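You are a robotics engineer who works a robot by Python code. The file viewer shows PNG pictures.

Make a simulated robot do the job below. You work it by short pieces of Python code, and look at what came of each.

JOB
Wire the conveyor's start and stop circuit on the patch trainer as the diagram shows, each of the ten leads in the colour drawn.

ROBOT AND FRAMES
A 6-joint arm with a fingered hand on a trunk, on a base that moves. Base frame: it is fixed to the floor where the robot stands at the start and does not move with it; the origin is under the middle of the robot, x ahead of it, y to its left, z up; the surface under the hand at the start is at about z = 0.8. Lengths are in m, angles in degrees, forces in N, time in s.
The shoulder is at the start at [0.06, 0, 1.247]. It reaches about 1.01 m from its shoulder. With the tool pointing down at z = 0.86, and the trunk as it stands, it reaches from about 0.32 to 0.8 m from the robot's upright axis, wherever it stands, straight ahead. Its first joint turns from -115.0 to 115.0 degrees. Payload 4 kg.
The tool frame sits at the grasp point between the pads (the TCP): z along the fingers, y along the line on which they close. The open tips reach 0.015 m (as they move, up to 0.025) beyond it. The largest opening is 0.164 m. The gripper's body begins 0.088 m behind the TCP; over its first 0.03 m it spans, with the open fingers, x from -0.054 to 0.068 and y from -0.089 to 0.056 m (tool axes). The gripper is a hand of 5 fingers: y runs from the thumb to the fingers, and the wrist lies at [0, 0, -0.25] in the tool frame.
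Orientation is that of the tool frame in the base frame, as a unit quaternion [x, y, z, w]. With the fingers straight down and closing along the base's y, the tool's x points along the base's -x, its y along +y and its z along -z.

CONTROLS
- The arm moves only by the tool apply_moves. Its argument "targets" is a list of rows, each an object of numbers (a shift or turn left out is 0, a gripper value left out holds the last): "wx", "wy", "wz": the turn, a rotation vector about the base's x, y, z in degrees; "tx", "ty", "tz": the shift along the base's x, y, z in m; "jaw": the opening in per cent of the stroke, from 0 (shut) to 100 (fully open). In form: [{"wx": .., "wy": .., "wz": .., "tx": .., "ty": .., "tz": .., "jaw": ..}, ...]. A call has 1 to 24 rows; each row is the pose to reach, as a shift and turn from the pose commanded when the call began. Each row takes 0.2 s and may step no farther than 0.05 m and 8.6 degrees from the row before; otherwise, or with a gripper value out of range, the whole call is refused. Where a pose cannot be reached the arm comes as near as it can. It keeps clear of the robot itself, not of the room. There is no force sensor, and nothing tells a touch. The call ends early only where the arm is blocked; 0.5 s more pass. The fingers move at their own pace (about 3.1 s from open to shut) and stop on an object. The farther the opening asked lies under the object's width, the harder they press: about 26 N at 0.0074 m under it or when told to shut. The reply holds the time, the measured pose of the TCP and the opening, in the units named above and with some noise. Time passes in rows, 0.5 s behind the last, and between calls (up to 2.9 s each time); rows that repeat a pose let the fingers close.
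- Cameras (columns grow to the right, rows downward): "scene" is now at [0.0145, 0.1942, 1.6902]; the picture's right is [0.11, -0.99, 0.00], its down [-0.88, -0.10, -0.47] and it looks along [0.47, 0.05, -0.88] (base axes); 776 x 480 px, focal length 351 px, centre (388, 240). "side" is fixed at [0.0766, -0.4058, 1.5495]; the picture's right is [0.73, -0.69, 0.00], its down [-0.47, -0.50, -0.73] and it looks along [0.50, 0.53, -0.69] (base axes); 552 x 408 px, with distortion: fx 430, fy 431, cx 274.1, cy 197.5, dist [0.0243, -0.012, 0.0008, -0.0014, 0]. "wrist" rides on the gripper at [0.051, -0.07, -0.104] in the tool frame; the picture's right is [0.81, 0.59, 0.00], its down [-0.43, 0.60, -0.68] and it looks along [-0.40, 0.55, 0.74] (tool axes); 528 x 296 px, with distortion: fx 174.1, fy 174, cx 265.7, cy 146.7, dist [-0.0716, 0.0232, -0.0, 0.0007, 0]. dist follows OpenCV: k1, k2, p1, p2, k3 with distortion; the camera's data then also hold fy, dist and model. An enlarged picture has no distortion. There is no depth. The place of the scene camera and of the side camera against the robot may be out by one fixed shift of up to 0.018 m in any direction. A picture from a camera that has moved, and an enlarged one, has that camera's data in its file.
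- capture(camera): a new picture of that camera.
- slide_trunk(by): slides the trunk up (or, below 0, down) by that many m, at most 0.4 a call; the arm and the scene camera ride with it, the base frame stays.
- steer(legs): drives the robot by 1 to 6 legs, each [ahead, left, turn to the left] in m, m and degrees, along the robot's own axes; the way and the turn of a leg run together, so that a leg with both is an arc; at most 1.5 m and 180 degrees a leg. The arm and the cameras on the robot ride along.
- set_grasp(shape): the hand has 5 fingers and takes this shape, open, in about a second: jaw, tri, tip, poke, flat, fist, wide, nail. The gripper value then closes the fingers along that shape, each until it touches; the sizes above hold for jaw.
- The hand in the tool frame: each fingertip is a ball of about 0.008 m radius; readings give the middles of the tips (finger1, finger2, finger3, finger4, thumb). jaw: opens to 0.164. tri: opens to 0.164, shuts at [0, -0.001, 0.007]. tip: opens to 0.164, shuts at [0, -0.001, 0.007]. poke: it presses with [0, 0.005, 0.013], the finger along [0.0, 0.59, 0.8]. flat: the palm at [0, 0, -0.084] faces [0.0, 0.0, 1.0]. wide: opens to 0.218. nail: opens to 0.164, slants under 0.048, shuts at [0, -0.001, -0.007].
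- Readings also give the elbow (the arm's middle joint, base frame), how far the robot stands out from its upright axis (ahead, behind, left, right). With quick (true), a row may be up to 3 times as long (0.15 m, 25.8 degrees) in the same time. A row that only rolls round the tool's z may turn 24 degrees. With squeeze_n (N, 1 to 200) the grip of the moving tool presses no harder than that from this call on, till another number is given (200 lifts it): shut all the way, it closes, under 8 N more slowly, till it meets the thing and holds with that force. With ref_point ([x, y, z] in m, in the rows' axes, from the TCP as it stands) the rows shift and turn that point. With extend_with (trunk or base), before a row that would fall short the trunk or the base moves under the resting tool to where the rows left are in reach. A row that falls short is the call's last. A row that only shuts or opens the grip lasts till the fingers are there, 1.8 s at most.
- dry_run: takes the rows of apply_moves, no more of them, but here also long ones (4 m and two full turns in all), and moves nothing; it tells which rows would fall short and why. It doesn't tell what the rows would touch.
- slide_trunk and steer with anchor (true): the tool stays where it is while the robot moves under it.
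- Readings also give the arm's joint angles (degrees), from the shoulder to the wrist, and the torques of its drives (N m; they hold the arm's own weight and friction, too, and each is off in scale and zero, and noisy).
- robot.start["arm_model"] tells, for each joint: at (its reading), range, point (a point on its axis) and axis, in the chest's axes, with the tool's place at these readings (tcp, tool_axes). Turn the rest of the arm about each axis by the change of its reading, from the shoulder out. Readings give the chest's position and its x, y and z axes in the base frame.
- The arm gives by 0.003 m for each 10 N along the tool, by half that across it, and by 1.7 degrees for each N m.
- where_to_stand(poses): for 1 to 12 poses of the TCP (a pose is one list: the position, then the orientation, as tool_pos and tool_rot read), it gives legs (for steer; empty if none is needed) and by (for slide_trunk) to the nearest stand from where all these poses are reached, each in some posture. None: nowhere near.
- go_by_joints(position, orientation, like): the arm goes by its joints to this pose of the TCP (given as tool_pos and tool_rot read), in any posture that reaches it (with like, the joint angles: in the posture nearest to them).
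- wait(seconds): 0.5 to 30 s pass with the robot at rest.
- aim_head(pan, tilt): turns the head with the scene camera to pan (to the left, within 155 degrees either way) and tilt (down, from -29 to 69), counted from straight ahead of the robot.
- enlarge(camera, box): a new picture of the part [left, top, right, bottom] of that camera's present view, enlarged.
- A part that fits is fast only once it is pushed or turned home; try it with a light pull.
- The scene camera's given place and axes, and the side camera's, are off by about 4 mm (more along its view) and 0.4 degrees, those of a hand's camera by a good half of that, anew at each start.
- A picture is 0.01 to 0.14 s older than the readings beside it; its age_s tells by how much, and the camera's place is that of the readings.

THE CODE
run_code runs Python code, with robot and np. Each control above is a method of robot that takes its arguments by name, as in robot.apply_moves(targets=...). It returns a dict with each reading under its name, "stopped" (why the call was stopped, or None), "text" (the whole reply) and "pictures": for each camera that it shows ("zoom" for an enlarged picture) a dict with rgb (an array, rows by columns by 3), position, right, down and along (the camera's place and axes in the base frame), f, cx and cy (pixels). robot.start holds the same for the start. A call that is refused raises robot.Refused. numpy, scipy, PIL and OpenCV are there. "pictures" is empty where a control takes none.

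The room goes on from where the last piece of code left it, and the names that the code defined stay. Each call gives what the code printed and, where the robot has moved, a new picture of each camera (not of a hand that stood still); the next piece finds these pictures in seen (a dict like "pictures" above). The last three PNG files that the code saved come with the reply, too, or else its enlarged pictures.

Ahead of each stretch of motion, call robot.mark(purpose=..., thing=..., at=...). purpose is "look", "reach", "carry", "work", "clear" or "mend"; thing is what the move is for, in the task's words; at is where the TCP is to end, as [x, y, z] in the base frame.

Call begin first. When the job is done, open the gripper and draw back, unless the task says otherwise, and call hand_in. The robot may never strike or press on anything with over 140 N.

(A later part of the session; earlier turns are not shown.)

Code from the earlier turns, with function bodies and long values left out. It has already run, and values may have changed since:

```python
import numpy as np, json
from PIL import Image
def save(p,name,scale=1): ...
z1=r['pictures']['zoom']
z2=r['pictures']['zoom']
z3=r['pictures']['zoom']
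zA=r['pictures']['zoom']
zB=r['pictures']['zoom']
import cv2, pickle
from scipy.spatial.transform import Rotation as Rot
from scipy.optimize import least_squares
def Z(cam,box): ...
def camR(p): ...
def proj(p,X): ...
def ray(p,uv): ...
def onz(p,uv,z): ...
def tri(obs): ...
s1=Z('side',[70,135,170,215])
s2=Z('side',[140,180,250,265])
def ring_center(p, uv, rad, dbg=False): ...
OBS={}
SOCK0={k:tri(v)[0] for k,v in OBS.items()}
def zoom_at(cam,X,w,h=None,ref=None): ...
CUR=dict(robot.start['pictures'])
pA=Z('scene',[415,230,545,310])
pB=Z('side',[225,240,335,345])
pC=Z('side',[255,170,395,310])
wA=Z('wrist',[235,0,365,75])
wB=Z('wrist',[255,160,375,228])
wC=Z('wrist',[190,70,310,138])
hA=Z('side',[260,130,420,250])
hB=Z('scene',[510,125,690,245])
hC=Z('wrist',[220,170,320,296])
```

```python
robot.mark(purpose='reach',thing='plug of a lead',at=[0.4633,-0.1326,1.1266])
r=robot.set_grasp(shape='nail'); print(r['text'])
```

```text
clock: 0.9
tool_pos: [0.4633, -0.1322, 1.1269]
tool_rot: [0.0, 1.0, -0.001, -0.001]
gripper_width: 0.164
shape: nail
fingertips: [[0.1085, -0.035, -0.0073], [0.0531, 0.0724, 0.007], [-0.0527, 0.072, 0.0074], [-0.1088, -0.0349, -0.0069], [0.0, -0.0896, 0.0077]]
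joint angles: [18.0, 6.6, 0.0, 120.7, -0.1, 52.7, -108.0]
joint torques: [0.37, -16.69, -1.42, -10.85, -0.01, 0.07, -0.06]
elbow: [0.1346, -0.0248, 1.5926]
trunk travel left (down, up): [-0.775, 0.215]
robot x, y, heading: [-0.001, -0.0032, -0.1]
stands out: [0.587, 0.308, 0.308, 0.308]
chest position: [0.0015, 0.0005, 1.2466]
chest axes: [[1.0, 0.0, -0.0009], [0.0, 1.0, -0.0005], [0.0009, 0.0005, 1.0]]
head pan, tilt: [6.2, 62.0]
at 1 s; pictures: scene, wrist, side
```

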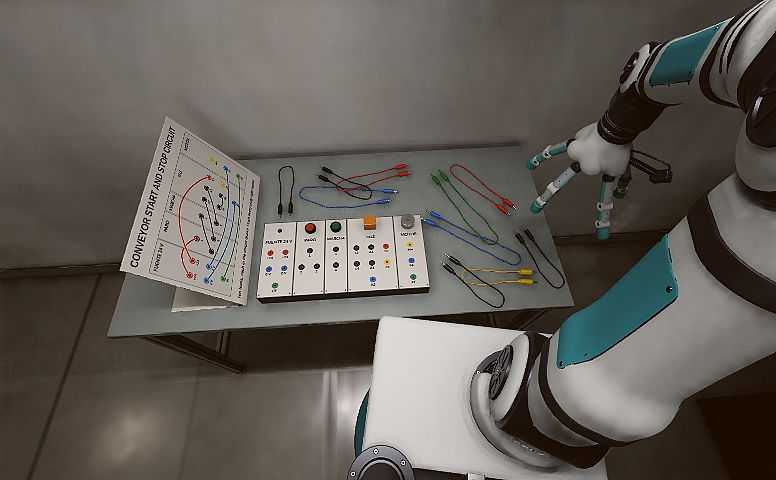

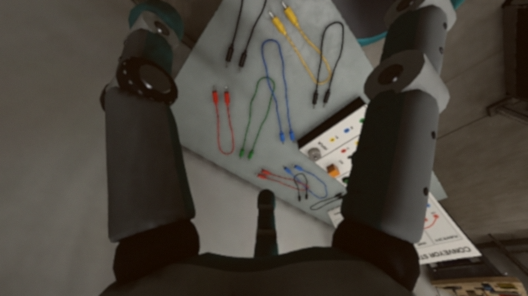

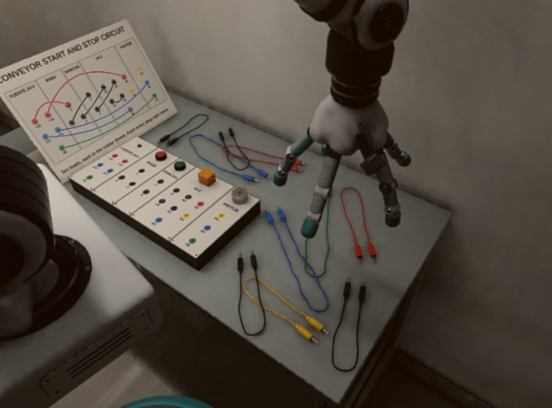

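```python
from scipy import ndimage as ni
from PIL import ImageDraw
DIM=dict(Rb=0.0065,Lb=0.031,Rp=0.002,Lp=0.015,Rr=0.0035,Lr=0.008)
def unit(v): v=np.array(v,float); return v/np.linalg.norm(v)
def perp(u):
    a=np.cross(u,[0,0,1.]) if abs(u[2])<0.9 else np.cross(u,[1.,0,0]); a=unit(a); return a,np.cross(u,a)
def plug_sil(p,c,u,D=None):
    """silhouette samples: list of (s, radius, angle) in plug coordinates; c = body centre, u = pin direction"""
    D=D or DIM; a,b=perp(u); o=np.array(p['position'])
    h=D['Lb']/2; out=[]
    def tang(s,R):
        w=o-(c+u*s); wa,wb=w@a,w@b; t=np.arctan2(wb,wa); d=np.arccos(min(1,R/np.hypot(wa,wb))); return t,d
    for part,s0,s1,R,n in (('b',-h+.002,h-.002,D['Rb'],14),('p',h+.002,h+D['Lp']-.003,D['Rp'],8),('r',-h-D['Lr']+.001,-h-.001,D['Rr'],3)):
        for f in np.linspace(0,1,n):
            s=s0+(s1-s0)*f; t,d=tang(s,R)
            out+= [(part,f,t+d),(part,f,t-d)]
    for part,s in (('f',h),('e',-h)):
        t,d=tang(s,D['Rb']); facing=((o-(c+u*s))@u)*np.sign(s)>0
        for g in np.linspace(-1.25,1.25,13): out.append((part,0,t+g+(np.pi if facing else 0)))
    for g in (-.6,-.3,0,.3,.6): out.append(('t',g,0))
    return out
def plug_pts(p,c,u,S,D=None,ab=None):
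    D=D or DIM; a,b=perp(u) if ab is None else (unit(ab[0]-u*(ab[0]@u)),None)
    if b is None: b=np.cross(u,a)
    h=D['Lb']/2; P=[];N=[]; o=np.array(p['position'])
    v=unit(c-o); up=unit(u-v*(u@v)); lat=np.cross(v,up)
    for part,f,t in S:
        e=a*np.cos(t)+b*np.sin(t)
        if part=='b': P.append(c+u*(-h+.002+(2*h-.004)*f)+e*D['Rb']); N.append(e)
        elif part=='p': P.append(c+u*(h+.002+(D['Lp']-.005)*f)+e*D['Rp']); N.append(e)
        elif part=='r': P.append(c+u*(-h-D['Lr']+.001+(D['Lr']-.002)*f)+e*D['Rr']); N.append(e)
        elif part in 'fe':
            sg=1 if part=='f' else -1
            P.append(c+u*h*sg+e*D['Rb']); n=np.cross(np.cross(u,e),v); n=n/(np.linalg.norm(n)+1e-9); N.append(n*np.sign(n@(u*sg)+1e-9))
        else:
            n=up*np.cos(f)+lat*np.sin(f); P.append(c+u*(h+D['Lp']-D['Rp'])+n*D['Rp']); N.append(n)
    return np.array(P),np.array(N)
def plug_edges(p,c,u,win,D=None,skip=None):
    D=D or DIM
    S=plug_sil(p,c,u,D); P,N=plug_pts(p,c,u,S,D); uv=proj(p,P); n=proj(p,P+N*1e-4)-uv; n/=np.linalg.norm(n,axis=1)[:,None]+1e-12
    # drop samples hidden by / lying inside other parts
    a,b=perp(u); h=D['Lb']/2; th=np.linspace(0,2*np.pi,24,endpoint=False)
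    def hull(s0,s1,R): return cv2.convexHull(proj(p,np.array([c+u*s+R*(a*np.cos(t)+b*np.sin(t)) for s in (s0,s1) for t in th])).astype(np.float32))
    Hb=hull(-h,h,D['Rb']); Hp=hull(h,h+D['Lp'],D['Rp']*1.3); Hr=hull(-h-D['Lr'],-h,D['Rr']*1.15)
    im=p.setdefault('_f',ni.gaussian_filter(np.sqrt(np.asarray(p['rgb']).astype(float)+4),(0.8,0.8,0)))
    ppm=p['f']/((c-np.array(p['position']))@np.array(p['along']))
    w=max(2.0,win*ppm); ts=np.arange(-w,w+.01,0.25); res=[]
    for i,(s,q,nn) in enumerate(zip(S,uv,n)):
        qq=(float(q[0]),float(q[1]))
        if s[0] in 'prt' and cv2.pointPolygonTest(Hb,qq,True)>-1.5: continue
        if s[0]=='f' and cv2.pointPolygonTest(Hp,qq,True)>-1: continue
        if s[0]=='e' and cv2.pointPolygonTest(Hr,qq,True)>-1: continue
        if not(3<q[0]<im.shape[1]-4 and 3<q[1]<im.shape[0]-4): continue
        if skip is not None and skip(p,P[i],s): continue
        xs=q[0]+nn[0]*ts; ys=q[1]+nn[1]*ts
        pr=np.stack([ni.map_coordinates(im[...,k],[ys,xs],order=1,mode='nearest') for k in range(3)],1)
        g=np.gradient(pr,axis=0)*4; gl=g.mean(1); gc=g-gl[:,None]
        m=np.sqrt(gl**2+2.0*(gc**2).sum(1)); m=ni.gaussian_filter1d(m,2)*np.exp(-0.5*(ts/(w*0.9))**2)
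        j=np.argmax(m)
        if j in (0,len(ts)-1) or m[j]<0.12: continue
        res.append((s,q+nn*ts[j],nn,min(1,m[j]/0.5)))
    return res,ppm
def fit_plug(pics,c,u,zfix=None,wins=(0.003,0.002,0.0012,0.0008),dims=False,skip=None,prior=None):
    c=np.array(c,float);u=unit(u);D=dict(DIM); keys=['Rb','Lb','Rp','Lp','Rr'] if dims else []
    c00,u00=c.copy(),u.copy()
    for win in wins:
        E=[plug_edges(p,c,u,win,D,skip) for p in pics]; a,b=perp(u)
        def un(x):
            DD=dict(D); DD.update({k:D[k]+x[5+i]*1e-3 for i,k in enumerate(keys)})
            return c+x[:3]*1e-3,unit(u+(a*x[3]+b*x[4])*0.03),DD
        def f(x):
            cc,uu,DD=un(x); r=[]
            for p,(e,ppm) in zip(pics,E):
                if not e: continue
                P,_=plug_pts(p,cc,uu,[q[0] for q in e],DD,ab=(a,b))
                r.append(((proj(p,P)-np.array([q[1] for q in e]))*np.array([q[2] for q in e])).sum(1)*np.array([q[3] for q in e])/ppm*1e3)
            r.append(x*0.02)
            if zfix is not None: r.append(np.array([(cc[2]-zfix)*1e4,uu[2]*100]))
            if prior is not None: r.append(prior(cc,uu))
            return np.concatenate(r)
        s=least_squares(f,np.zeros(5+len(keys)),loss='soft_l1',f_scale=0.2); c,u,D=un(s.x)
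    return c,u,dict(n=[len(e[0]) for e in E],med=round(float(np.median(np.abs(s.fun))),3),D=D)
def overlay(p,plugs=(),pts=(),scale=2,crop=None):
    im=Image.fromarray(np.asarray(p['rgb']).astype(np.uint8)); im=im.point(lambda v:int(255*(v/255)**0.75))
    im=im.resize((int(im.width*scale),int(im.height*scale)),Image.BICUBIC); d=ImageDraw.Draw(im)
    for c,u in plugs:
        P,_=plug_pts(p,c,u,plug_sil(p,c,u))
        for q in (proj(p,P)+.5)*scale-.5: d.ellipse([q[0]-1,q[1]-1,q[0]+1,q[1]+1],fill=(0,255,255))
    for X in pts:
        q=(proj(p,X)[0]+.5)*scale-.5; d.line([q[0]-5,q[1],q[0]+5,q[1]],fill=(255,0,255)); d.line([q[0],q[1]-5,q[0],q[1]+5],fill=(255,0,255))
    if crop is not None:
        q=(proj(p,crop[0])[0]+.5)*scale; w=crop[1]; im=im.crop([int(q[0]-w/2),int(q[1]-w/2),int(q[0]+w/2),int(q[1]+w/2)])
    return im
def sheet(ims,name,cols=3):
    w=max(i.width for i in ims);h=max(i.height for i in ims); rows=(len(ims)+cols-1)//cols
    S=Image.new('RGB',(w*min(cols,len(ims)),h*rows))
    for k,i in enumerate(ims): S.paste(i,((k%cols)*w,(k//cols)*h))
    S.save(name)
# first guesses from clicks (tip, rear of body)
def guess(p,tip,rear,sc,z):
    T=onz(p,np.array(tip)/sc,z); Rr=onz(p,np.array(rear)/sc,z); u=unit(T-Rr); return T-u*(DIM['Lp']+DIM['Lb']/2),u
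for nm,obs in {'K1a':[(pA,(270,217),1.5),(pB,(332,84),2)],'Yfar':[(pA,(1094,381),1.5),(pB,(936,735),2)],'Ynear':[(pA,(1099,469),1.5),(pB,(851,809),2)]}.items():
    print(nm,tri([(p,np.array(uv)/s) for p,uv,s in obs]))
print(tri([(pA,np.array((1094,381))/1.5),(wA,np.array((290,99))/2)]),tri([(pB,np.array((936,735))/2),(wA,np.array((290,99))/2)]))
ims=[]
for p,tip,rear,sc in ((pA,(1094,381),(944,378),1.5),(pB,(936,735),(787,620),2),(wA,(290,99),(393,255),2)):
    c,u=guess(p,tip,rear,sc,0.806); c,u,info=fit_plug([p],c,u,zfix=0.806,dims=True); print(c,u,info)
    ims.append(overlay(p,[(c,u)],scale=3,crop=(c,380)))
sheet(ims,'a.png')
```

```text
K1a (array([0.4632, 0.0798, 0.7978]), [np.float64(0.0038372628395829766), np.float64(0.0038372628395828986)])
Yfar (array([ 0.4348, -0.1733,  0.7987]), [np.float64(0.004368632019094505), np.float64(0.004368632019094517)])
Ynear (array([ 0.4057, -0.1722,  0.7986]), [np.float64(0.004332832247335435), np.float64(0.0043328322473353865)])
(array([ 0.4254, -0.1741,  0.8016]), [np.float64(0.00427413949827266), np.float64(0.004274139498272631)]) (array([ 0.4227, -0.1808,  0.8314]), [np.float64(0.0023734429789018666), np.float64(0.0023734429789017747)])
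[ 0.4245 -0.1388  0.806 ] [ 0.0963 -0.9954 -0.0001] {'n': [65], 'med': 0.021, 'D': {'Rb': np.float64(0.006247454274748761), 'Lb': np.float64(0.028619911192064484), 'Rp': np.float64(0.0017275890846770391), 'Lp': np.float64(0.016624217189766415), 'Rr': np.float64(0.003621752483672375), 'Lr': 0.008}}
[ 0.4332 -0.1435  0.806 ] [ 0.0895 -0.996  -0.0001] {'n': [67], 'med': 0.012, 'D': {'Rb': np.float64(0.006259477603983175), 'Lb': np.float64(0.02683868787630663), 'Rp': np.float64(0.0012909709642395645), 'Lp': np.float64(0.016906360675781426), 'Rr': np.float64(0.003579847517583328), 'Lr': 0.008}}
[ 0.4197 -0.1472  0.806 ] [ 0.0979 -0.9952 -0.    ] {'n': [69], 'med': 0.003, 'D': {'Rb': np.float64(0.006005768283147562), 'Lb': np.float64(0.02848831146804715), 'Rp': np.float64(0.0007638302909997561), 'Lp': np.float64(0.015618316416158396), 'Rr': np.float64(0.0033305622360982148), 'Lr': 0.008}}
at 1 s; pictures: a.png
```

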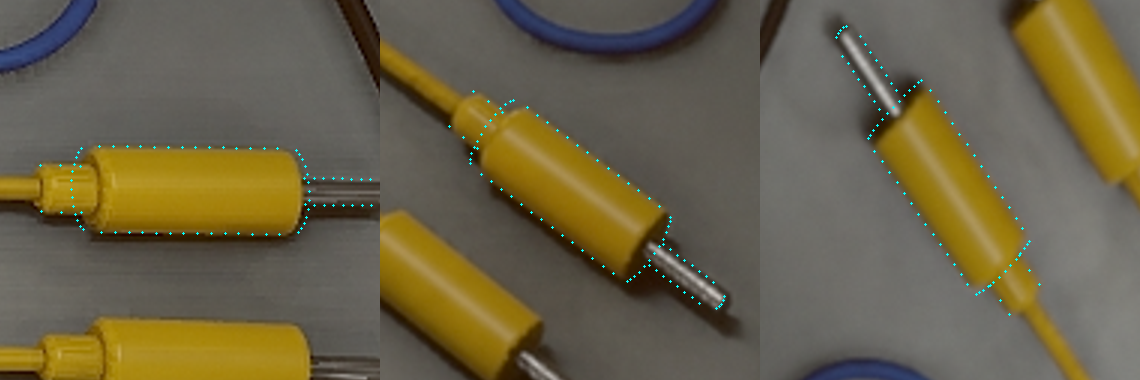

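```python
DIM.update(Rb=0.0061,Lb=0.029,Lp=0.016,Rr=0.0035)
CUR={k:robot.capture(camera=k)['pictures'][k] for k in ('scene','side','wrist')}
clicks={'K4a':(zA,(109,567),(112,467)),'K4b':(zA,(185,558),(187,460)),'K3a':(zA,(395,187),(478,229)),'K3b':(zA,(371,250),(452,287)),'R2a':(zA,(1052,179),(953,198)),'R2b':(zA,(1075,233),(974,249)),'B2a':(zA,(973,376),(866,369)),'B2b':(zA,(932,431),(826,450)),
'Ga':(zB,(311,100),(343,140)),'Gb':(zB,(345,84),(378,124)),'R1a':(zB,(647,276),(595,236)),'R1b':(zB,(674,251),(621,211)),'B1a':(zB,(291,258),(346,284)),'B1b':(zB,(270,291),(326,315)),'K2a':(zB,(663,339),(698,389)),'K2b':(zB,(700,323),(737,373)),'K1a':(zB,(371,441),(427,479)),'K1b':(zB,(351,471),(402,513)),'Ya':(zB,(761,517),(692,516)),'Yb':(zB,(763,559),(692,557))}
PL0={};POBS={};ims=[]
for k,(p,tip,rear) in clicks.items():
    c,u=guess(p,tip,rear,1.5,0.806); z=zoom_at('scene',c,129)
    c,u,info=fit_plug([z],c,u,zfix=0.806); PL0[k]=(c,u); POBS[k]={'scene':(z,proj(z,c)[0])}
    ims.append(overlay(z,[(c,u)],scale=1.5,crop=(c,220))); print(k,c,round(np.degrees(np.arctan2(u[1],u[0])),1),info['med'])
sheet(ims,'a.png',5)
for cam,off,w,fn in (('side',lambda c:np.array([0.009,-0.004,0]),92,'b.png'),('wrist',lambda c:np.array([-0.004,-0.007,0]),88,'c.png')):
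    ims=[]
    for k,(c,u) in PL0.items():
        z=zoom_at(cam,c,w); c2,u2,info=fit_plug([z],c+off(c),u,zfix=0.806,wins=(0.006,0.004,0.003,0.002,0.0012,0.0008))
        POBS[k][cam]=(z,proj(z,c2)[0]); ims.append(overlay(z,[(c2,u2)],scale=1.3,crop=(c2,220))); print(cam,k,(c2-c)[:2],round(np.degrees(np.arctan2(u2[1],u2[0])),1),info['med'])
    sheet(ims,fn,5)
```

```text
K4a [0.5497 0.5763 0.806 ] -167.1 0.116
K4b [0.5566 0.5463 0.806 ] -167.1 0.116
K3a [0.7114 0.466  0.806 ] 63.3 0.036
K3b [0.6772 0.4706 0.806 ] 62.6 0.344
R2a [0.7503 0.2333 0.806 ] -72.5 0.259
R2b [0.7219 0.2213 0.806 ] -74.7 0.233
B2a [0.6509 0.2608 0.806 ] -88.9 0.135
B2b [0.612  0.2736 0.806 ] -70.7 0.126
Ga [0.7093 0.1177 0.806 ] 36.1 0.122
Gb [0.728  0.0929 0.806 ] 37.8 0.109
R1a [ 0.6234 -0.0836  0.806 ] -130.2 0.089
R1b [ 0.6466 -0.1037  0.806 ] -130.4 0.093
B1a [0.5798 0.1153 0.806 ] 65.0 0.125
B1b [0.5527 0.1285 0.806 ] 67.9 0.12
K2a [ 0.5282 -0.1295  0.806 ] 32.3 0.121
K2b [ 0.5439 -0.156   0.806 ] 32.4 0.109
K1a [0.4383 0.0563 0.806 ] 56.4 0.119
K1b [0.4121 0.0706 0.806 ] 51.2 0.122
Ya [ 0.4246 -0.1389  0.806 ] -84.5 0.026
Yb [ 0.3963 -0.1378  0.806 ] -85.7 0.101
side K4a [ 0.0053 -0.0059] -168.5 0.236
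side K4b [ 0.0055 -0.0054] -168.0 0.135
side K3a [ 0.0072 -0.0037] 63.6 0.009
side K3b [ 0.0071 -0.005 ] 64.2 0.016
side R2a [ 0.0074 -0.0066] -68.9 0.131
side R2b [ 0.0074 -0.0062] -61.5 0.351
side B2a [ 0.0082 -0.0039] -88.3 0.103
side B2b [ 0.0076 -0.0047] -70.5 0.128
side Ga [ 0.0037 -0.0065] 35.5 0.146
side Gb [ 0.0055 -0.0089] 31.1 0.111
side R1a [ 0.0094 -0.0053] -130.3 0.044
side R1b [ 0.01   -0.0051] -130.3 0.037
side B1a [ 0.0085 -0.0048] 64.8 0.086
side B1b [ 0.0082 -0.0049] 67.8 0.086
side K2a [ 0.0099 -0.0052] 31.0 0.057
side K2b [ 0.0101 -0.0052] 30.9 0.05
side K1a [ 0.0079 -0.0055] 56.5 0.078
side K1b [ 0.0078 -0.0055] 50.5 0.083
side Ya [ 0.0088 -0.005 ] -84.8 0.15
side Yb [ 0.0086 -0.004 ] -85.3 0.145
wrist K4a [-0.0025 -0.005 ] -151.9 0.35
wrist K4b [-0.0088 -0.0063] -167.3 0.212
wrist K3a [-0.0085 -0.0076] 67.3 0.334
wrist K3b [-0.0076 -0.0072] 68.7 0.587
wrist R2a [-0.0049 -0.0059] -66.2 0.323
wrist R2b [-0.0054 -0.0076] -73.8 0.298
wrist B2a [-0.0064 -0.0053] -87.6 0.014
wrist B2b [-0.0068 -0.0051] -71.0 0.031
wrist Ga [-0.0051 -0.0063] 36.3 0.126
wrist Gb [-0.0049 -0.0063] 37.7 0.034
wrist R1a [-0.0044 -0.0076] -130.5 0.039
wrist R1b [-0.0042 -0.0075] -130.4 0.084
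wrist B1a [-0.0057 -0.0065] 64.7 0.008
wrist B1b [-0.006  -0.0062] 67.7 0.065
wrist K2a [-0.0042 -0.0081] 32.0 0.089
wrist K2b [-0.0039 -0.0081] 31.0 0.037
wrist K1a [-0.0055 -0.0098] 55.5 0.129
wrist K1b [-0.0065 -0.0077] 51.2 0.073
wrist Ya [-0.0049 -0.008 ] -84.1 0.038
wrist Yb [-0.005 -0.008] -84.0 0.103
at 1 s; pictures: a.png, b.png, c.png
```

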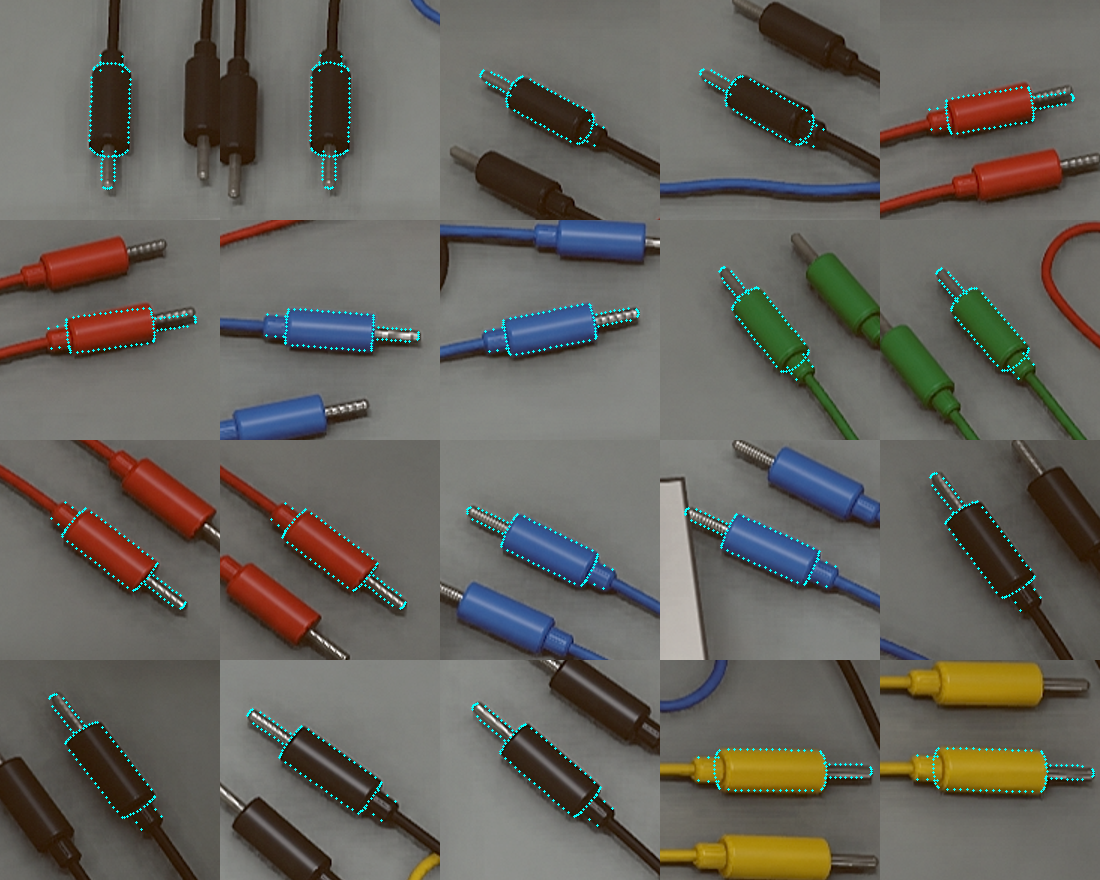

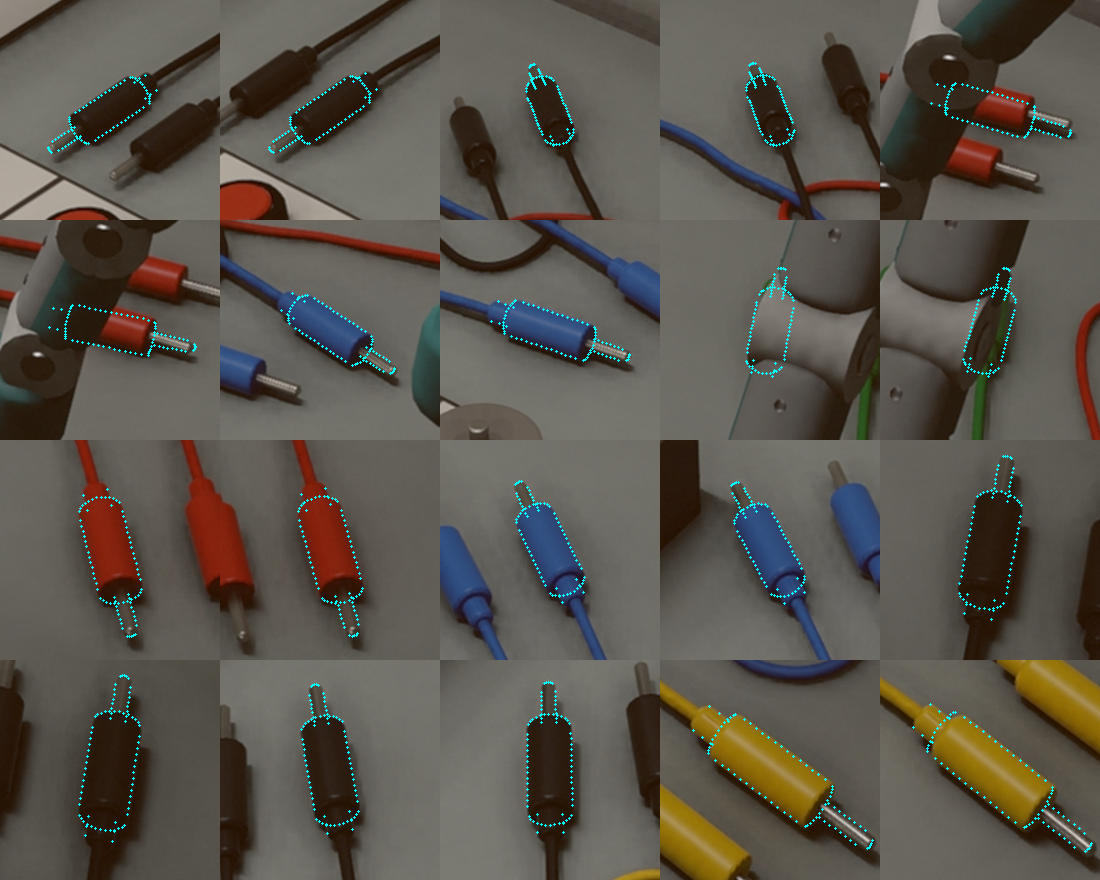

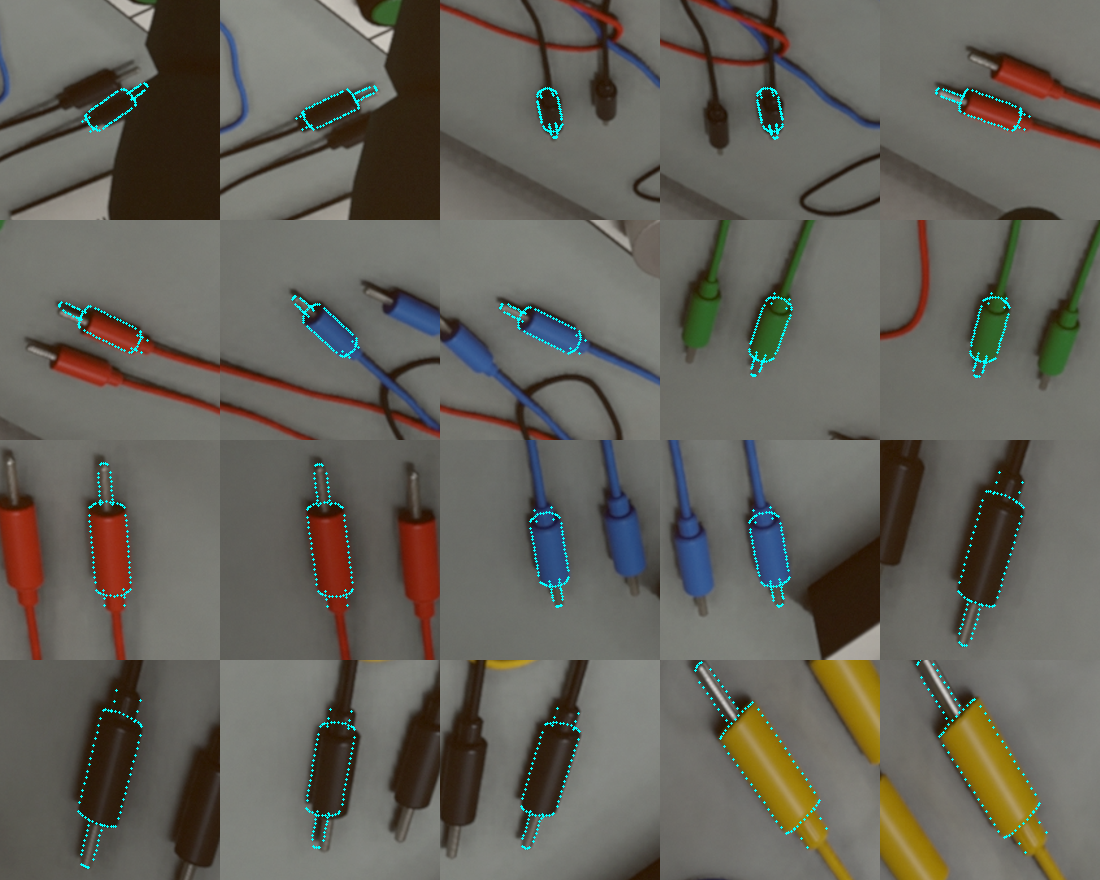

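```python
def Rq(q): return Rot.from_quat(q).as_matrix()
st=robot.start; P0=np.array(st['tool_pos']); R0=Rq(st['tool_rot'])
tips0=P0+np.array(st['fingertips'])@R0.T
CAL={k:np.zeros(6) for k in ('scene','side','wrist')}   # shift (mm) and turn (deg), in the camera's own axes
def cal(p,cam,C=None):
    x=(C or CAL)[cam]; R=camR(p); q=dict(p)
    q['position']=np.array(p['position'])+R.T@x[:3]*1e-3
    R2=Rot.from_rotvec(np.radians(x[3:])).as_matrix()@R
    q['right'],q['down'],q['along']=R2; return q
BA=[]  # (cam,pic,uv,point,sigma_mm)
for k,v in OBS.items():
    BA+= [('scene',v[0][0],v[0][1],('s',k),0.2),('side',v[1][0],v[1][1],('s',k),0.2)]
bad={'side':['R2a','R2b','Ga','Gb'],'wrist':['K4a','K4b','K3a','K3b','R2a'],'scene':['K3b','R2a','R2b']}
for k,v in POBS.items():
    for cam,(z,uv) in v.items():
        BA.append((cam,z,uv,('p',k),0.5 if k not in bad[cam] else 8))
for cam,z,uv,sc,i in (('side',hA,(143,343),2,1),('side',hA,(383,665),2,0),('side',hA,(914,618),2,4),('scene',hB,(170,240),1.5,2),('scene',hB,(197,498),1.5,1),('scene',hB,(545,615),1.5,0),('scene',hB,(693,410),1.5,4)):
    BA.append((cam,z,np.array(uv)/sc,('k',tips0[i]),1.5)); print(cam,i,proj(z,tips0[i])[0]*sc,uv)
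wS=Z('wrist',[290,110,378,160]); save(wS,'a.png',2)
GRID={'24L':(94,0),'24R':(94,-40),'1':(94,-105),'3':(94,-175),'13':(94,-230),'A1t':(94,-270),'23':(94,-310),'M+':(94,-375),'0L':(47,0),'0R':(47,-40),'2L':(47,-85),'2R':(47,-125),'4':(47,-175),'14':(47,-230),'A1b':(47,-270),'24':(47,-310),'M-':(47,-375),'PEL':(0,-20),'A2':(0,-270),'PER':(0,-375)}
def run_ba(BA,verbose=True):
    sk=list(GRID); pk=list(PL0)
    x0=np.concatenate([CAL['scene'],CAL['side'],CAL['wrist'],[0,0,0],[836,806],np.array([SOCK0[k][:2] for k in sk]).ravel()*1e3,np.array([PL0[k][0][:2] for k in pk]).ravel()*1e3])
    def un(x):
        C={'scene':x[:6],'side':x[6:12],'wrist':x[12:18]}
        S={k:np.array([x[23+2*i],x[24+2*i],x[21]])*1e-3 for i,k in enumerate(sk)}
        Pp={k:np.array([x[63+2*i],x[64+2*i],x[22]])*1e-3 for i,k in enumerate(pk)}
        return C,S,Pp
    Rs={'scene':camR(st['pictures']['scene']),'side':camR(st['pictures']['side'])}
    def f(x):
        C,S,Pp=un(x); r=[]; cache={}
        for cam,p,uv,(t,k),sg in BA:
            X=S[k] if t=='s' else Pp[k] if t=='p' else k
            if id(p) not in cache: cache[id(p)]=cal(p,cam,C)
            q=cache[id(p)]; d=(X-q['position'])@q['along']
            r.append((proj(q,X)[0]-uv)*d/q['f']*1e3/sg)
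        for cam in ('scene','side'):
            r.append((C[cam][:3]-Rs[cam]@x[18:21])/np.array([3,3,5.])); r.append(C[cam][3:]/0.3)
        r+= [x[18:21]/9,C['wrist'][:3]/np.array([1.5,1.5,2.5]),C['wrist'][3:]/0.2]
        return np.concatenate(r)
    s=least_squares(f,x0,loss='soft_l1',f_scale=2.0); C,S,Pp=un(s.x)
    cov=np.linalg.inv(s.jac.T@s.jac)
    if verbose: print(C,'common',s.x[18:21],'z',s.x[21:23],'sd',np.sqrt(np.diag(cov))[[21,22,23,24]],'rms',np.sqrt(np.mean(s.fun**2)))
    return C,S,Pp
C,SOCK,PP=run_ba(BA); CAL.update(C)
e=unit(SOCK['24L']-SOCK['M+']); ev=e; eu=np.array([e[1],-e[0],0]); print(np.degrees(np.arctan2(eu[1],eu[0])))
for k in SOCK: print(k,SOCK[k],np.round([(SOCK[k]-SOCK['24L'])@eu*1e3,(SOCK[k]-SOCK['24L'])@ev*1e3],1))
```

```text
side 1 [125.6094 383.3235] (143, 343)
side 0 [359.49   705.8655] (383, 665)
side 4 [883.146  660.1675] (914, 618)
scene 2 [202.2676 260.6751] (170, 240)
scene 1 [231.2557 517.552 ] (197, 498)
scene 0 [567.3615 633.1665] (545, 615)
scene 4 [715.2776 428.3999] (693, 410)
{'scene': array([12.2729, 11.878 ,  4.0457, -0.4047,  0.0647,  0.2585]), 'side': array([-4.4672,  9.2638, -0.6014, -0.0554,  0.054 , -0.0825]), 'wrist': array([-0.0195,  0.0905,  2.8488, -0.1075,  0.2516, -0.0424])} common [-8.0563 -6.9513 -5.957 ] z [845.1727 807.475 ] sd [2.1317 2.4483 2.0696 4.3363] rms 0.43571578820114687
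10.360096435886451
24L [0.3821 0.5361 0.8452] [0. 0.]
24R [0.3892 0.4971 0.8452] [ -0.  -39.6]
1 [0.4007 0.434  0.8452] [  -0.1 -103.8]
3 [0.4132 0.3658 0.8452] [  -0.  -173.1]
13 [0.423  0.3122 0.8452] [  -0.  -227.6]
A1t [0.4301 0.2733 0.8452] [  -0.  -267.1]
23 [0.4372 0.2343 0.8452] [  -0.  -306.7]
M+ [0.4488 0.171  0.8452] [  -0.  -371.1]
0L [0.3362 0.5277 0.8452] [-46.7   0. ]
0R [0.3434 0.4888 0.8452] [-46.6 -39.6]
2L [0.3514 0.445  0.8452] [-46.6 -84. ]
2R [0.3585 0.4061 0.8452] [ -46.6 -123.6]
4 [0.3674 0.3574 0.8452] [ -46.6 -173.1]
14 [0.3772 0.3038 0.8452] [ -46.6 -227.6]
A1b [0.3843 0.2649 0.8452] [ -46.6 -267.1]
24 [0.3915 0.2259 0.8452] [ -46.5 -306.8]
M- [0.403  0.1626 0.8452] [ -46.6 -371.1]
PEL [0.2941 0.4999 0.8452] [-93.1 -19.7]
A2 [0.3386 0.2565 0.8452] [ -93.  -267.2]
PER [0.3573 0.1542 0.8452] [ -93.1 -371.1]
at 1 s; pictures: a.png
```

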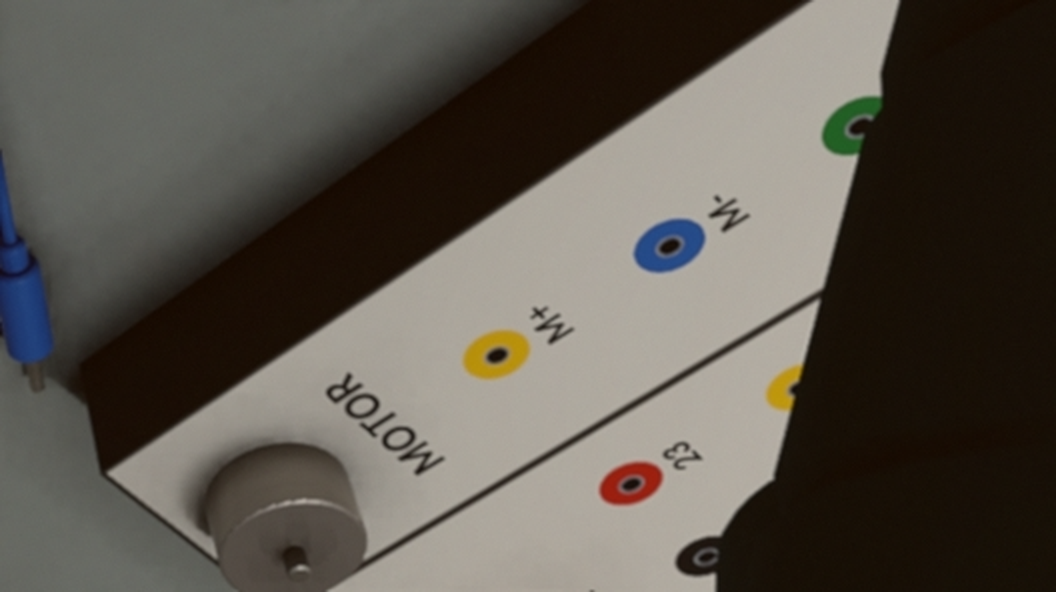

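```python
for k,uv in {'M+':(496.5,355),'M-':(669.5,245.5),'23':(630.5,484)}.items(): BA.append(('wrist',wS,np.array(uv)/2-.25,('s',k),0.3))
C,SOCK,PP=run_ba(BA); CAL.update(C)
ZB=SOCK['1'][2]; ZT=PP['Ya'][2]-0.006
sc0=cal(st['pictures']['scene'],'scene'); sd0=cal(st['pictures']['side'],'side')
print('table',[onz(sc0,uv,ZT) for uv in ((108,336),(576,305),(521,144),(240,160))])
cz3=cal(z3,'scene')
print('board',[onz(cz3,uv,ZB) for uv in ((26,415),(735,369),(695,76),(61,111))])
print('buttons',[onz(cz3,uv,ZB) for uv in ((122,141),(247,134),(351,128),(490,118),(644,112))])
cs1=cal(s1,'side'); cs2=cal(s2,'side')
print('red top',tri([(cz3,(245,126)),(cs1,(964/2,196/2))]),'motor shaft',tri([(cz3,(645,91)),(cs2,(980/2,101/2))]))
cz1=cal(z1,'side'); cz2=cal(z2,'scene')
print('card',tri([(cz1,(311,20)),(cz2,(334,14))]),tri([(cz1,(0,147)),(cz2,(227,368))]),onz(cz2,(549,156),ZT),onz(cz2,(517,447),ZT))
czA=cal(zA,'scene'); czB=cal(zB,'scene')
paths={'K4':(czA,[(112,455),(114,330),(103,240),(115,205),(165,187),(200,205),(211,280),(197,350),(187,448)]),
'K3':(czA,[(493,238),(600,293),(660,315),(730,333),(770,365),(770,410),(735,428),(680,420),(610,390),(540,335),(466,296)]),
'R2':(czA,[(938,203),(830,233),(720,252),(600,280),(540,303),(522,335),(545,364),(600,363),(720,335),(830,290),(958,254)]),
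'B2':(czA,[(849,367),(700,358),(550,343),(400,336),(290,343),(255,375),(262,415),(350,447),(450,484),(640,485),(808,454)]),
'G':(czB,[(350,150),(390,210),(430,260),(465,315),(520,365),(555,397),(590,390),(590,360),(540,295),(470,232),(430,180),(386,133)]),
'R1':(czB,[(587,230),(520,185),(460,153),(405,108),(393,78),(415,62),(470,90),(540,148),(614,206)]),
'B1':(czB,[(357,290),(430,328),(500,362),(570,383),(640,420),(683,445),(688,472),(660,487),(610,466),(560,440),(480,398),(420,363),(337,320)]),
'K2':(czB,[(708,400),(745,455),(770,512),(810,565),(845,584),(873,565),(860,520),(810,472),(746,384)]),
'K1':(czB,[(438,487),(500,535),(560,573),(610,605),(620,640),(595,666),(555,652),(505,618),(465,570),(413,523)]),
'Y':(czB,[(679,516),(560,513),(470,505),(447,525),(455,557),(500,569),(560,568),(620,558),(679,557)])}
CAB={}
for k,(p,pts) in paths.items():
    X=np.array([onz(p,np.array(q)/1.5,ZT+.002) for q in pts]); CAB[k]=X; print(k,round(np.linalg.norm(np.diff(X,axis=0),axis=1).sum(),3))
for a,b in (('24L','1'),('24R','23'),('2L','3'),('2R','13'),('4','A1t'),('14','A1b'),('24','M+'),('0R','M-'),('0L','A2'),('PEL','PER')): print(a,b,round(np.linalg.norm(SOCK[a]-SOCK[b]),3))
# finger joints: intersect the rays to the joint caps with the planes of the fingers' sides
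chA=cal(hA,'side'); chB=cal(hB,'scene')
def fing(p,uv,sc,ang,off):
    o,d=ray(p,np.array(uv)/sc); o=R0.T@(o-P0); d=R0.T@d; a=np.radians(ang); er=np.array([np.cos(a),np.sin(a),0]); n=np.array([-np.sin(a),np.cos(a),0])
    sg=np.sign(o@n); t=(sg*off-o@n)/(d@n); X=o+t*d; return np.round([X@er*1e3,X[2]*1e3],1)
print('f2',[fing(chA,uv,2,54,.011) for uv in ((217,190),(158,299))],fing(chA,(143,343),2,54,0))
print('th',[fing(chA,uv,2,-90,.011) for uv in ((851,398),(882,553))],fing(chA,(914,618),2,-90,0))
print('f3',[fing(chB,uv,1.5,126,.011) for uv in ((261,178),(193,224))],fing(chB,(170,240),1.5,126,0),fing(chB,(412,112),1.5,126,0))
print('f1',[fing(chB,uv,1.5,-18,.011) for uv in ((577,486),(542,576))],fing(chB,(545,615),1.5,-18,0),fing(chB,(634,315),1.5,-18,0))
```

```text
{'scene': array([12.3067, 12.0814,  3.2788, -0.42  ,  0.0987,  0.2429]), 'side': array([-4.7416,  8.1859, -2.3642,  0.008 ,  0.0243, -0.1133]), 'wrist': array([ 0.4962, -0.7104,  3.4728, -0.0557,  0.3703,  0.0421])} common [-8.5956 -6.9924 -4.7356] z [844.736  806.1608] sd [2.163  2.4259 2.1365 4.3761] rms 0.46748803132752026
table [array([0.1324, 0.8947, 0.8002]), array([ 0.3451, -0.2726,  0.8002]), array([ 0.8944, -0.1678,  0.8002]), array([0.7202, 0.7457, 0.8002])]
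board [array([0.257 , 0.5381, 0.8447]), array([0.3355, 0.1107, 0.8447]), array([0.547 , 0.1502, 0.8447]), array([0.47  , 0.5771, 0.8447])]
buttons [array([0.4517, 0.5297, 0.8447]), array([0.4665, 0.4474, 0.8447]), array([0.4791, 0.3785, 0.8447]), array([0.4975, 0.2862, 0.8447]), array([0.5141, 0.1827, 0.8447])]
red top (array([0.4662, 0.4463, 0.8565]), [np.float64(0.000147212660156227), np.float64(0.00014721266015635783)]) motor shaft (array([0.5142, 0.1833, 0.8722]), [np.float64(0.00043821867713046014), np.float64(0.00043821867713057566)])
card (array([0.6244, 0.8025, 1.0629]), [np.float64(0.0006495616306536433), np.float64(0.0006495616306534417)]) (array([0.2209, 0.7241, 1.0602]), [np.float64(0.005300152172728744), np.float64(0.005300152172728728)]) [0.655  0.6585 0.8002] [0.2471 0.5767 0.8002]
K4 0.307
K3 0.321
R2 0.405
B2 0.519
G 0.517
R1 0.404
B1 0.518
K2 0.317
K1 0.317
Y 0.32
24L 1 0.104
24R 23 0.268
2L 3 0.101
2R 13 0.114
4 A1t 0.105
14 A1b 0.04
24 M+ 0.079
0R M- 0.332
0L A2 0.272
PEL PER 0.352
f2 [array([ 74.3, -46.5]), array([ 86.1, -15.7])] [91.   6.7]
th [array([ 72.9, -46.7]), array([ 86.7, -15.6])] [91.4  6.8]
f3 [array([ 73.3, -45.9]), array([ 85. , -15.2])] [91.2  7.1] [ 46.6 -85.4]
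f1 [array([ 75.6, -46.8]), array([ 87.5, -16.1])] [90.9  4.9] [ 45.5 -85.2]
at 1 s; pictures: none, as the robot has not moved
```

```python
AM=st['arm_model']; Q0=np.array(AM['at']); RNG=np.array(AM['range']); JI=[0,1,3,4,5,6]
AX=[unit(a) if np.linalg.norm(a)>0 else np.zeros(3) for a in AM['axis']]; PT=np.array(AM['point']); TA=np.array(AM['tool_axes']).T
STATE=dict(r)  # latest readings
def rodr(a,t):
    K=np.array([[0,-a[2],a[1]],[a[2],0,-a[0]],[-a[1],a[0],0]]); return np.eye(3)+np.sin(t)*K+(1-np.cos(t))*K@K
def chest():
    return np.array(STATE['chest position']),np.array(STATE['chest axes']).T
def fk(q,ch=None,full=False):
    cp,cR=ch or chest(); R=cR.copy(); p=cp.copy(); ax=[];pt=[]
    for i in JI:
        ax.append(R@AX[i]); pt.append(R@PT[i]+p)
        Ri=rodr(AX[i],np.radians(q[i]-Q0[i])); p=p+R@(PT[i]-Ri@PT[i]); R=R@Ri
    P=R@np.array(AM['tcp'])+p
    return (P,R@TA,np.array(ax),np.array(pt)) if full else (P,R@TA)
def ik(P,R,q=None,ch=None,n=60):
    q=np.array(STATE['joint angles'] if q is None else q,float)
    for it in range(n):
        p,r_,ax,pt=fk(q,ch,True); e=np.concatenate([P-p,0.25*Rot.from_matrix(R@r_.T).as_rotvec()])
        if np.linalg.norm(e)<2e-5: break
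        J=np.concatenate([np.cross(ax,p-pt),0.25*ax],1).T
        dq=J.T@np.linalg.solve(J@J.T+1e-5*np.eye(6),e); dq*=min(1,0.3/np.abs(dq).max()); q[JI]+=np.degrees(dq)
    return q,np.linalg.norm(e)
def margin(q): return min(min(q[i]-RNG[i,0],RNG[i,1]-q[i]) for i in JI)
EZ=np.array([0,0,1.])
def az(a): a=np.radians(a); return np.array([np.cos(a),np.sin(a),0])
def R_pick(u,th):
    u=unit([u[0],u[1],0]); t=np.radians(th); z=u*np.sin(t)-EZ*np.cos(t); y=-u*np.cos(t)-EZ*np.sin(t); return np.stack([np.cross(y,z),y,z],1)
def R_ins(d,lean): return R_pick(d,-lean)      # thumb towards d, hand leaning towards d
BA_=np.degrees(np.arctan2(eu[1],eu[0]))
def UV(X): return np.array([X@eu,X@ev,X[2]])
def XY(u,v,z): return eu*u+ev*v+EZ*z
PL={k:(PP[k],PL0[k][1]) for k in PL0}
PIN=np.array([0,0.0198,0.007])
def ikw(P,R,ch=None):
    best=None
    w=P-R[:,2]*0.25; cp,cR=ch or chest(); wl=cR.T@(w-cp); j1=-np.degrees(np.arctan2(wl[1],wl[0]-0.059))
    for j7 in (-120,0,120):
        q,e=ik(P,R,[j1,30,0,90,0,50,j7],ch); q[6]=(q[6]+180)%360-180; q[4]=(q[4]+180)%360-180
        if e<1e-3 and (best is None or margin(q)>margin(best)): best=q
    return best
for k,(c,u) in PL.items():
    s=k+' '+str(UV(c)[:2])+' %d'%(np.degrees(np.arctan2(u[1],u[0]))-BA_)
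    for th in (30,40):
        R=R_pick(u,th); q=ikw(c-u*0.010-R@PIN,R); s+='  |'+(str(np.round(q[JI]).astype(int)) if q is not None else 'none')
    print(s)
for k in ('24L','PEL','3','A1t','M+','PER','A2'):
    R=R_ins(-eu,15); q=ikw(SOCK[k]+EZ*0.025-R@PIN,R); print(k,UV(SOCK[k]),np.round(q[JI]))
zz=Z('scene',[315,160,405,216]); save(zz,'a.png',1.5)
zz=Z('side',[195,120,287,188]); save(zz,'b.png',2)
```

```text
K4a [0.6364 0.4566] -177  |none  |none
K4b [0.6379 0.4261] -177  |none  |none
K3a [0.7765 0.3208] 52  |[-30  79  51  35  28 118]  |[-29  77  61  71  23  82]
K3b [0.7437 0.3302] 52  |[-32  74  62  42  22 114]  |[-30  73  70  85  20  70]
R2a [0.7737 0.0848] -82  |[-28  98  14 -31  76 -70]  |none
R2b [0.7435 0.0767] -85  |[-28  84  42 -33  65 -61]  |[-31  92  31 -40  75 -58]
B2a [0.6809 0.1302] -99  |[-33  81  48 -27  70 -45]  |[-35  91  32 -32  84 -45]
B2b [0.6448 0.1495] -81  |[-37  71  70 -36  55 -48]  |[-40  76  64 -42  64 -43]
Ga [ 0.7134 -0.0204] 25  |[-4 62 91 86 16 66]  |[ -2  62  96 120  25  30]
Gb [ 0.7275 -0.0481] 27  |[-1 63 87 74 18 73]  |[  2  64  92 108  25  38]
R1a [ 0.5935 -0.2026] -140  |[  0  72  68 -25  63 -34]  |[ -3  79  57 -29  76 -32]
R1b [ 0.6128 -0.2264] -140  |[  2  75  60 -25  67 -37]  |[ -1  83  47 -29  80 -35]
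B1a [0.5856 0.0001] 54  |[  1  55 108  84  27  34]  |[  5  58 109  94  37  21]
B1b [0.5612 0.018 ] 57  |[ -1  54 112  88  27  28]  |[  4  57 112  95  38  16]
K2a [ 0.4922 -0.2306] 21  |[ 29  53 117 100  27  21]  |[ 34  56 118 106  38  10]
K2b [ 0.5031 -0.2593] 22  |[ 31  54 112  91  27  28]  |[ 36  57 113  99  37  16]
K1a [ 0.4363 -0.0333] 46  |[ 10  50 133 118  31  -5]  |[ 17  54 133 114  42 -10]
K1b [ 0.413  -0.0141] 40  |[  7  50 138 132  35 -13]  |[ 15  55 138 126  47 -17]
Ya [ 0.3886 -0.2209] -94  |[  4  51 127 -96  30  -4]  |[ -2  54 126 -94  40   1]
Yb [ 0.3611 -0.2144] -96  |[   4   50  131 -101   30    3]  |[ -2  54 130 -96  40   6]
24L [0.4727 0.4596 0.8447] [-66.  54.  91. -26.  29.  77.]
PEL [0.3794 0.4399 0.8447] [-73.  48. 105. -34.  24.  94.]
3 [0.4726 0.2862 0.8447] [-53.  43. 117. -49.  13.  90.]
A1t [0.4725 0.1921 0.8447] [-42.  39. 127. -84.   8. 115.]
M+ [0.4726 0.088  0.8447] [ -27.   37.  135. -143.    7.  159.]
PER [0.3793 0.0879 0.8447] [ -33.   34.  148. -160.   17. -177.]
A2 [0.3794 0.192  0.8447] [ -51.   35.  140. -123.   12.  164.]
at 1 s; pictures: a.png, b.png
```

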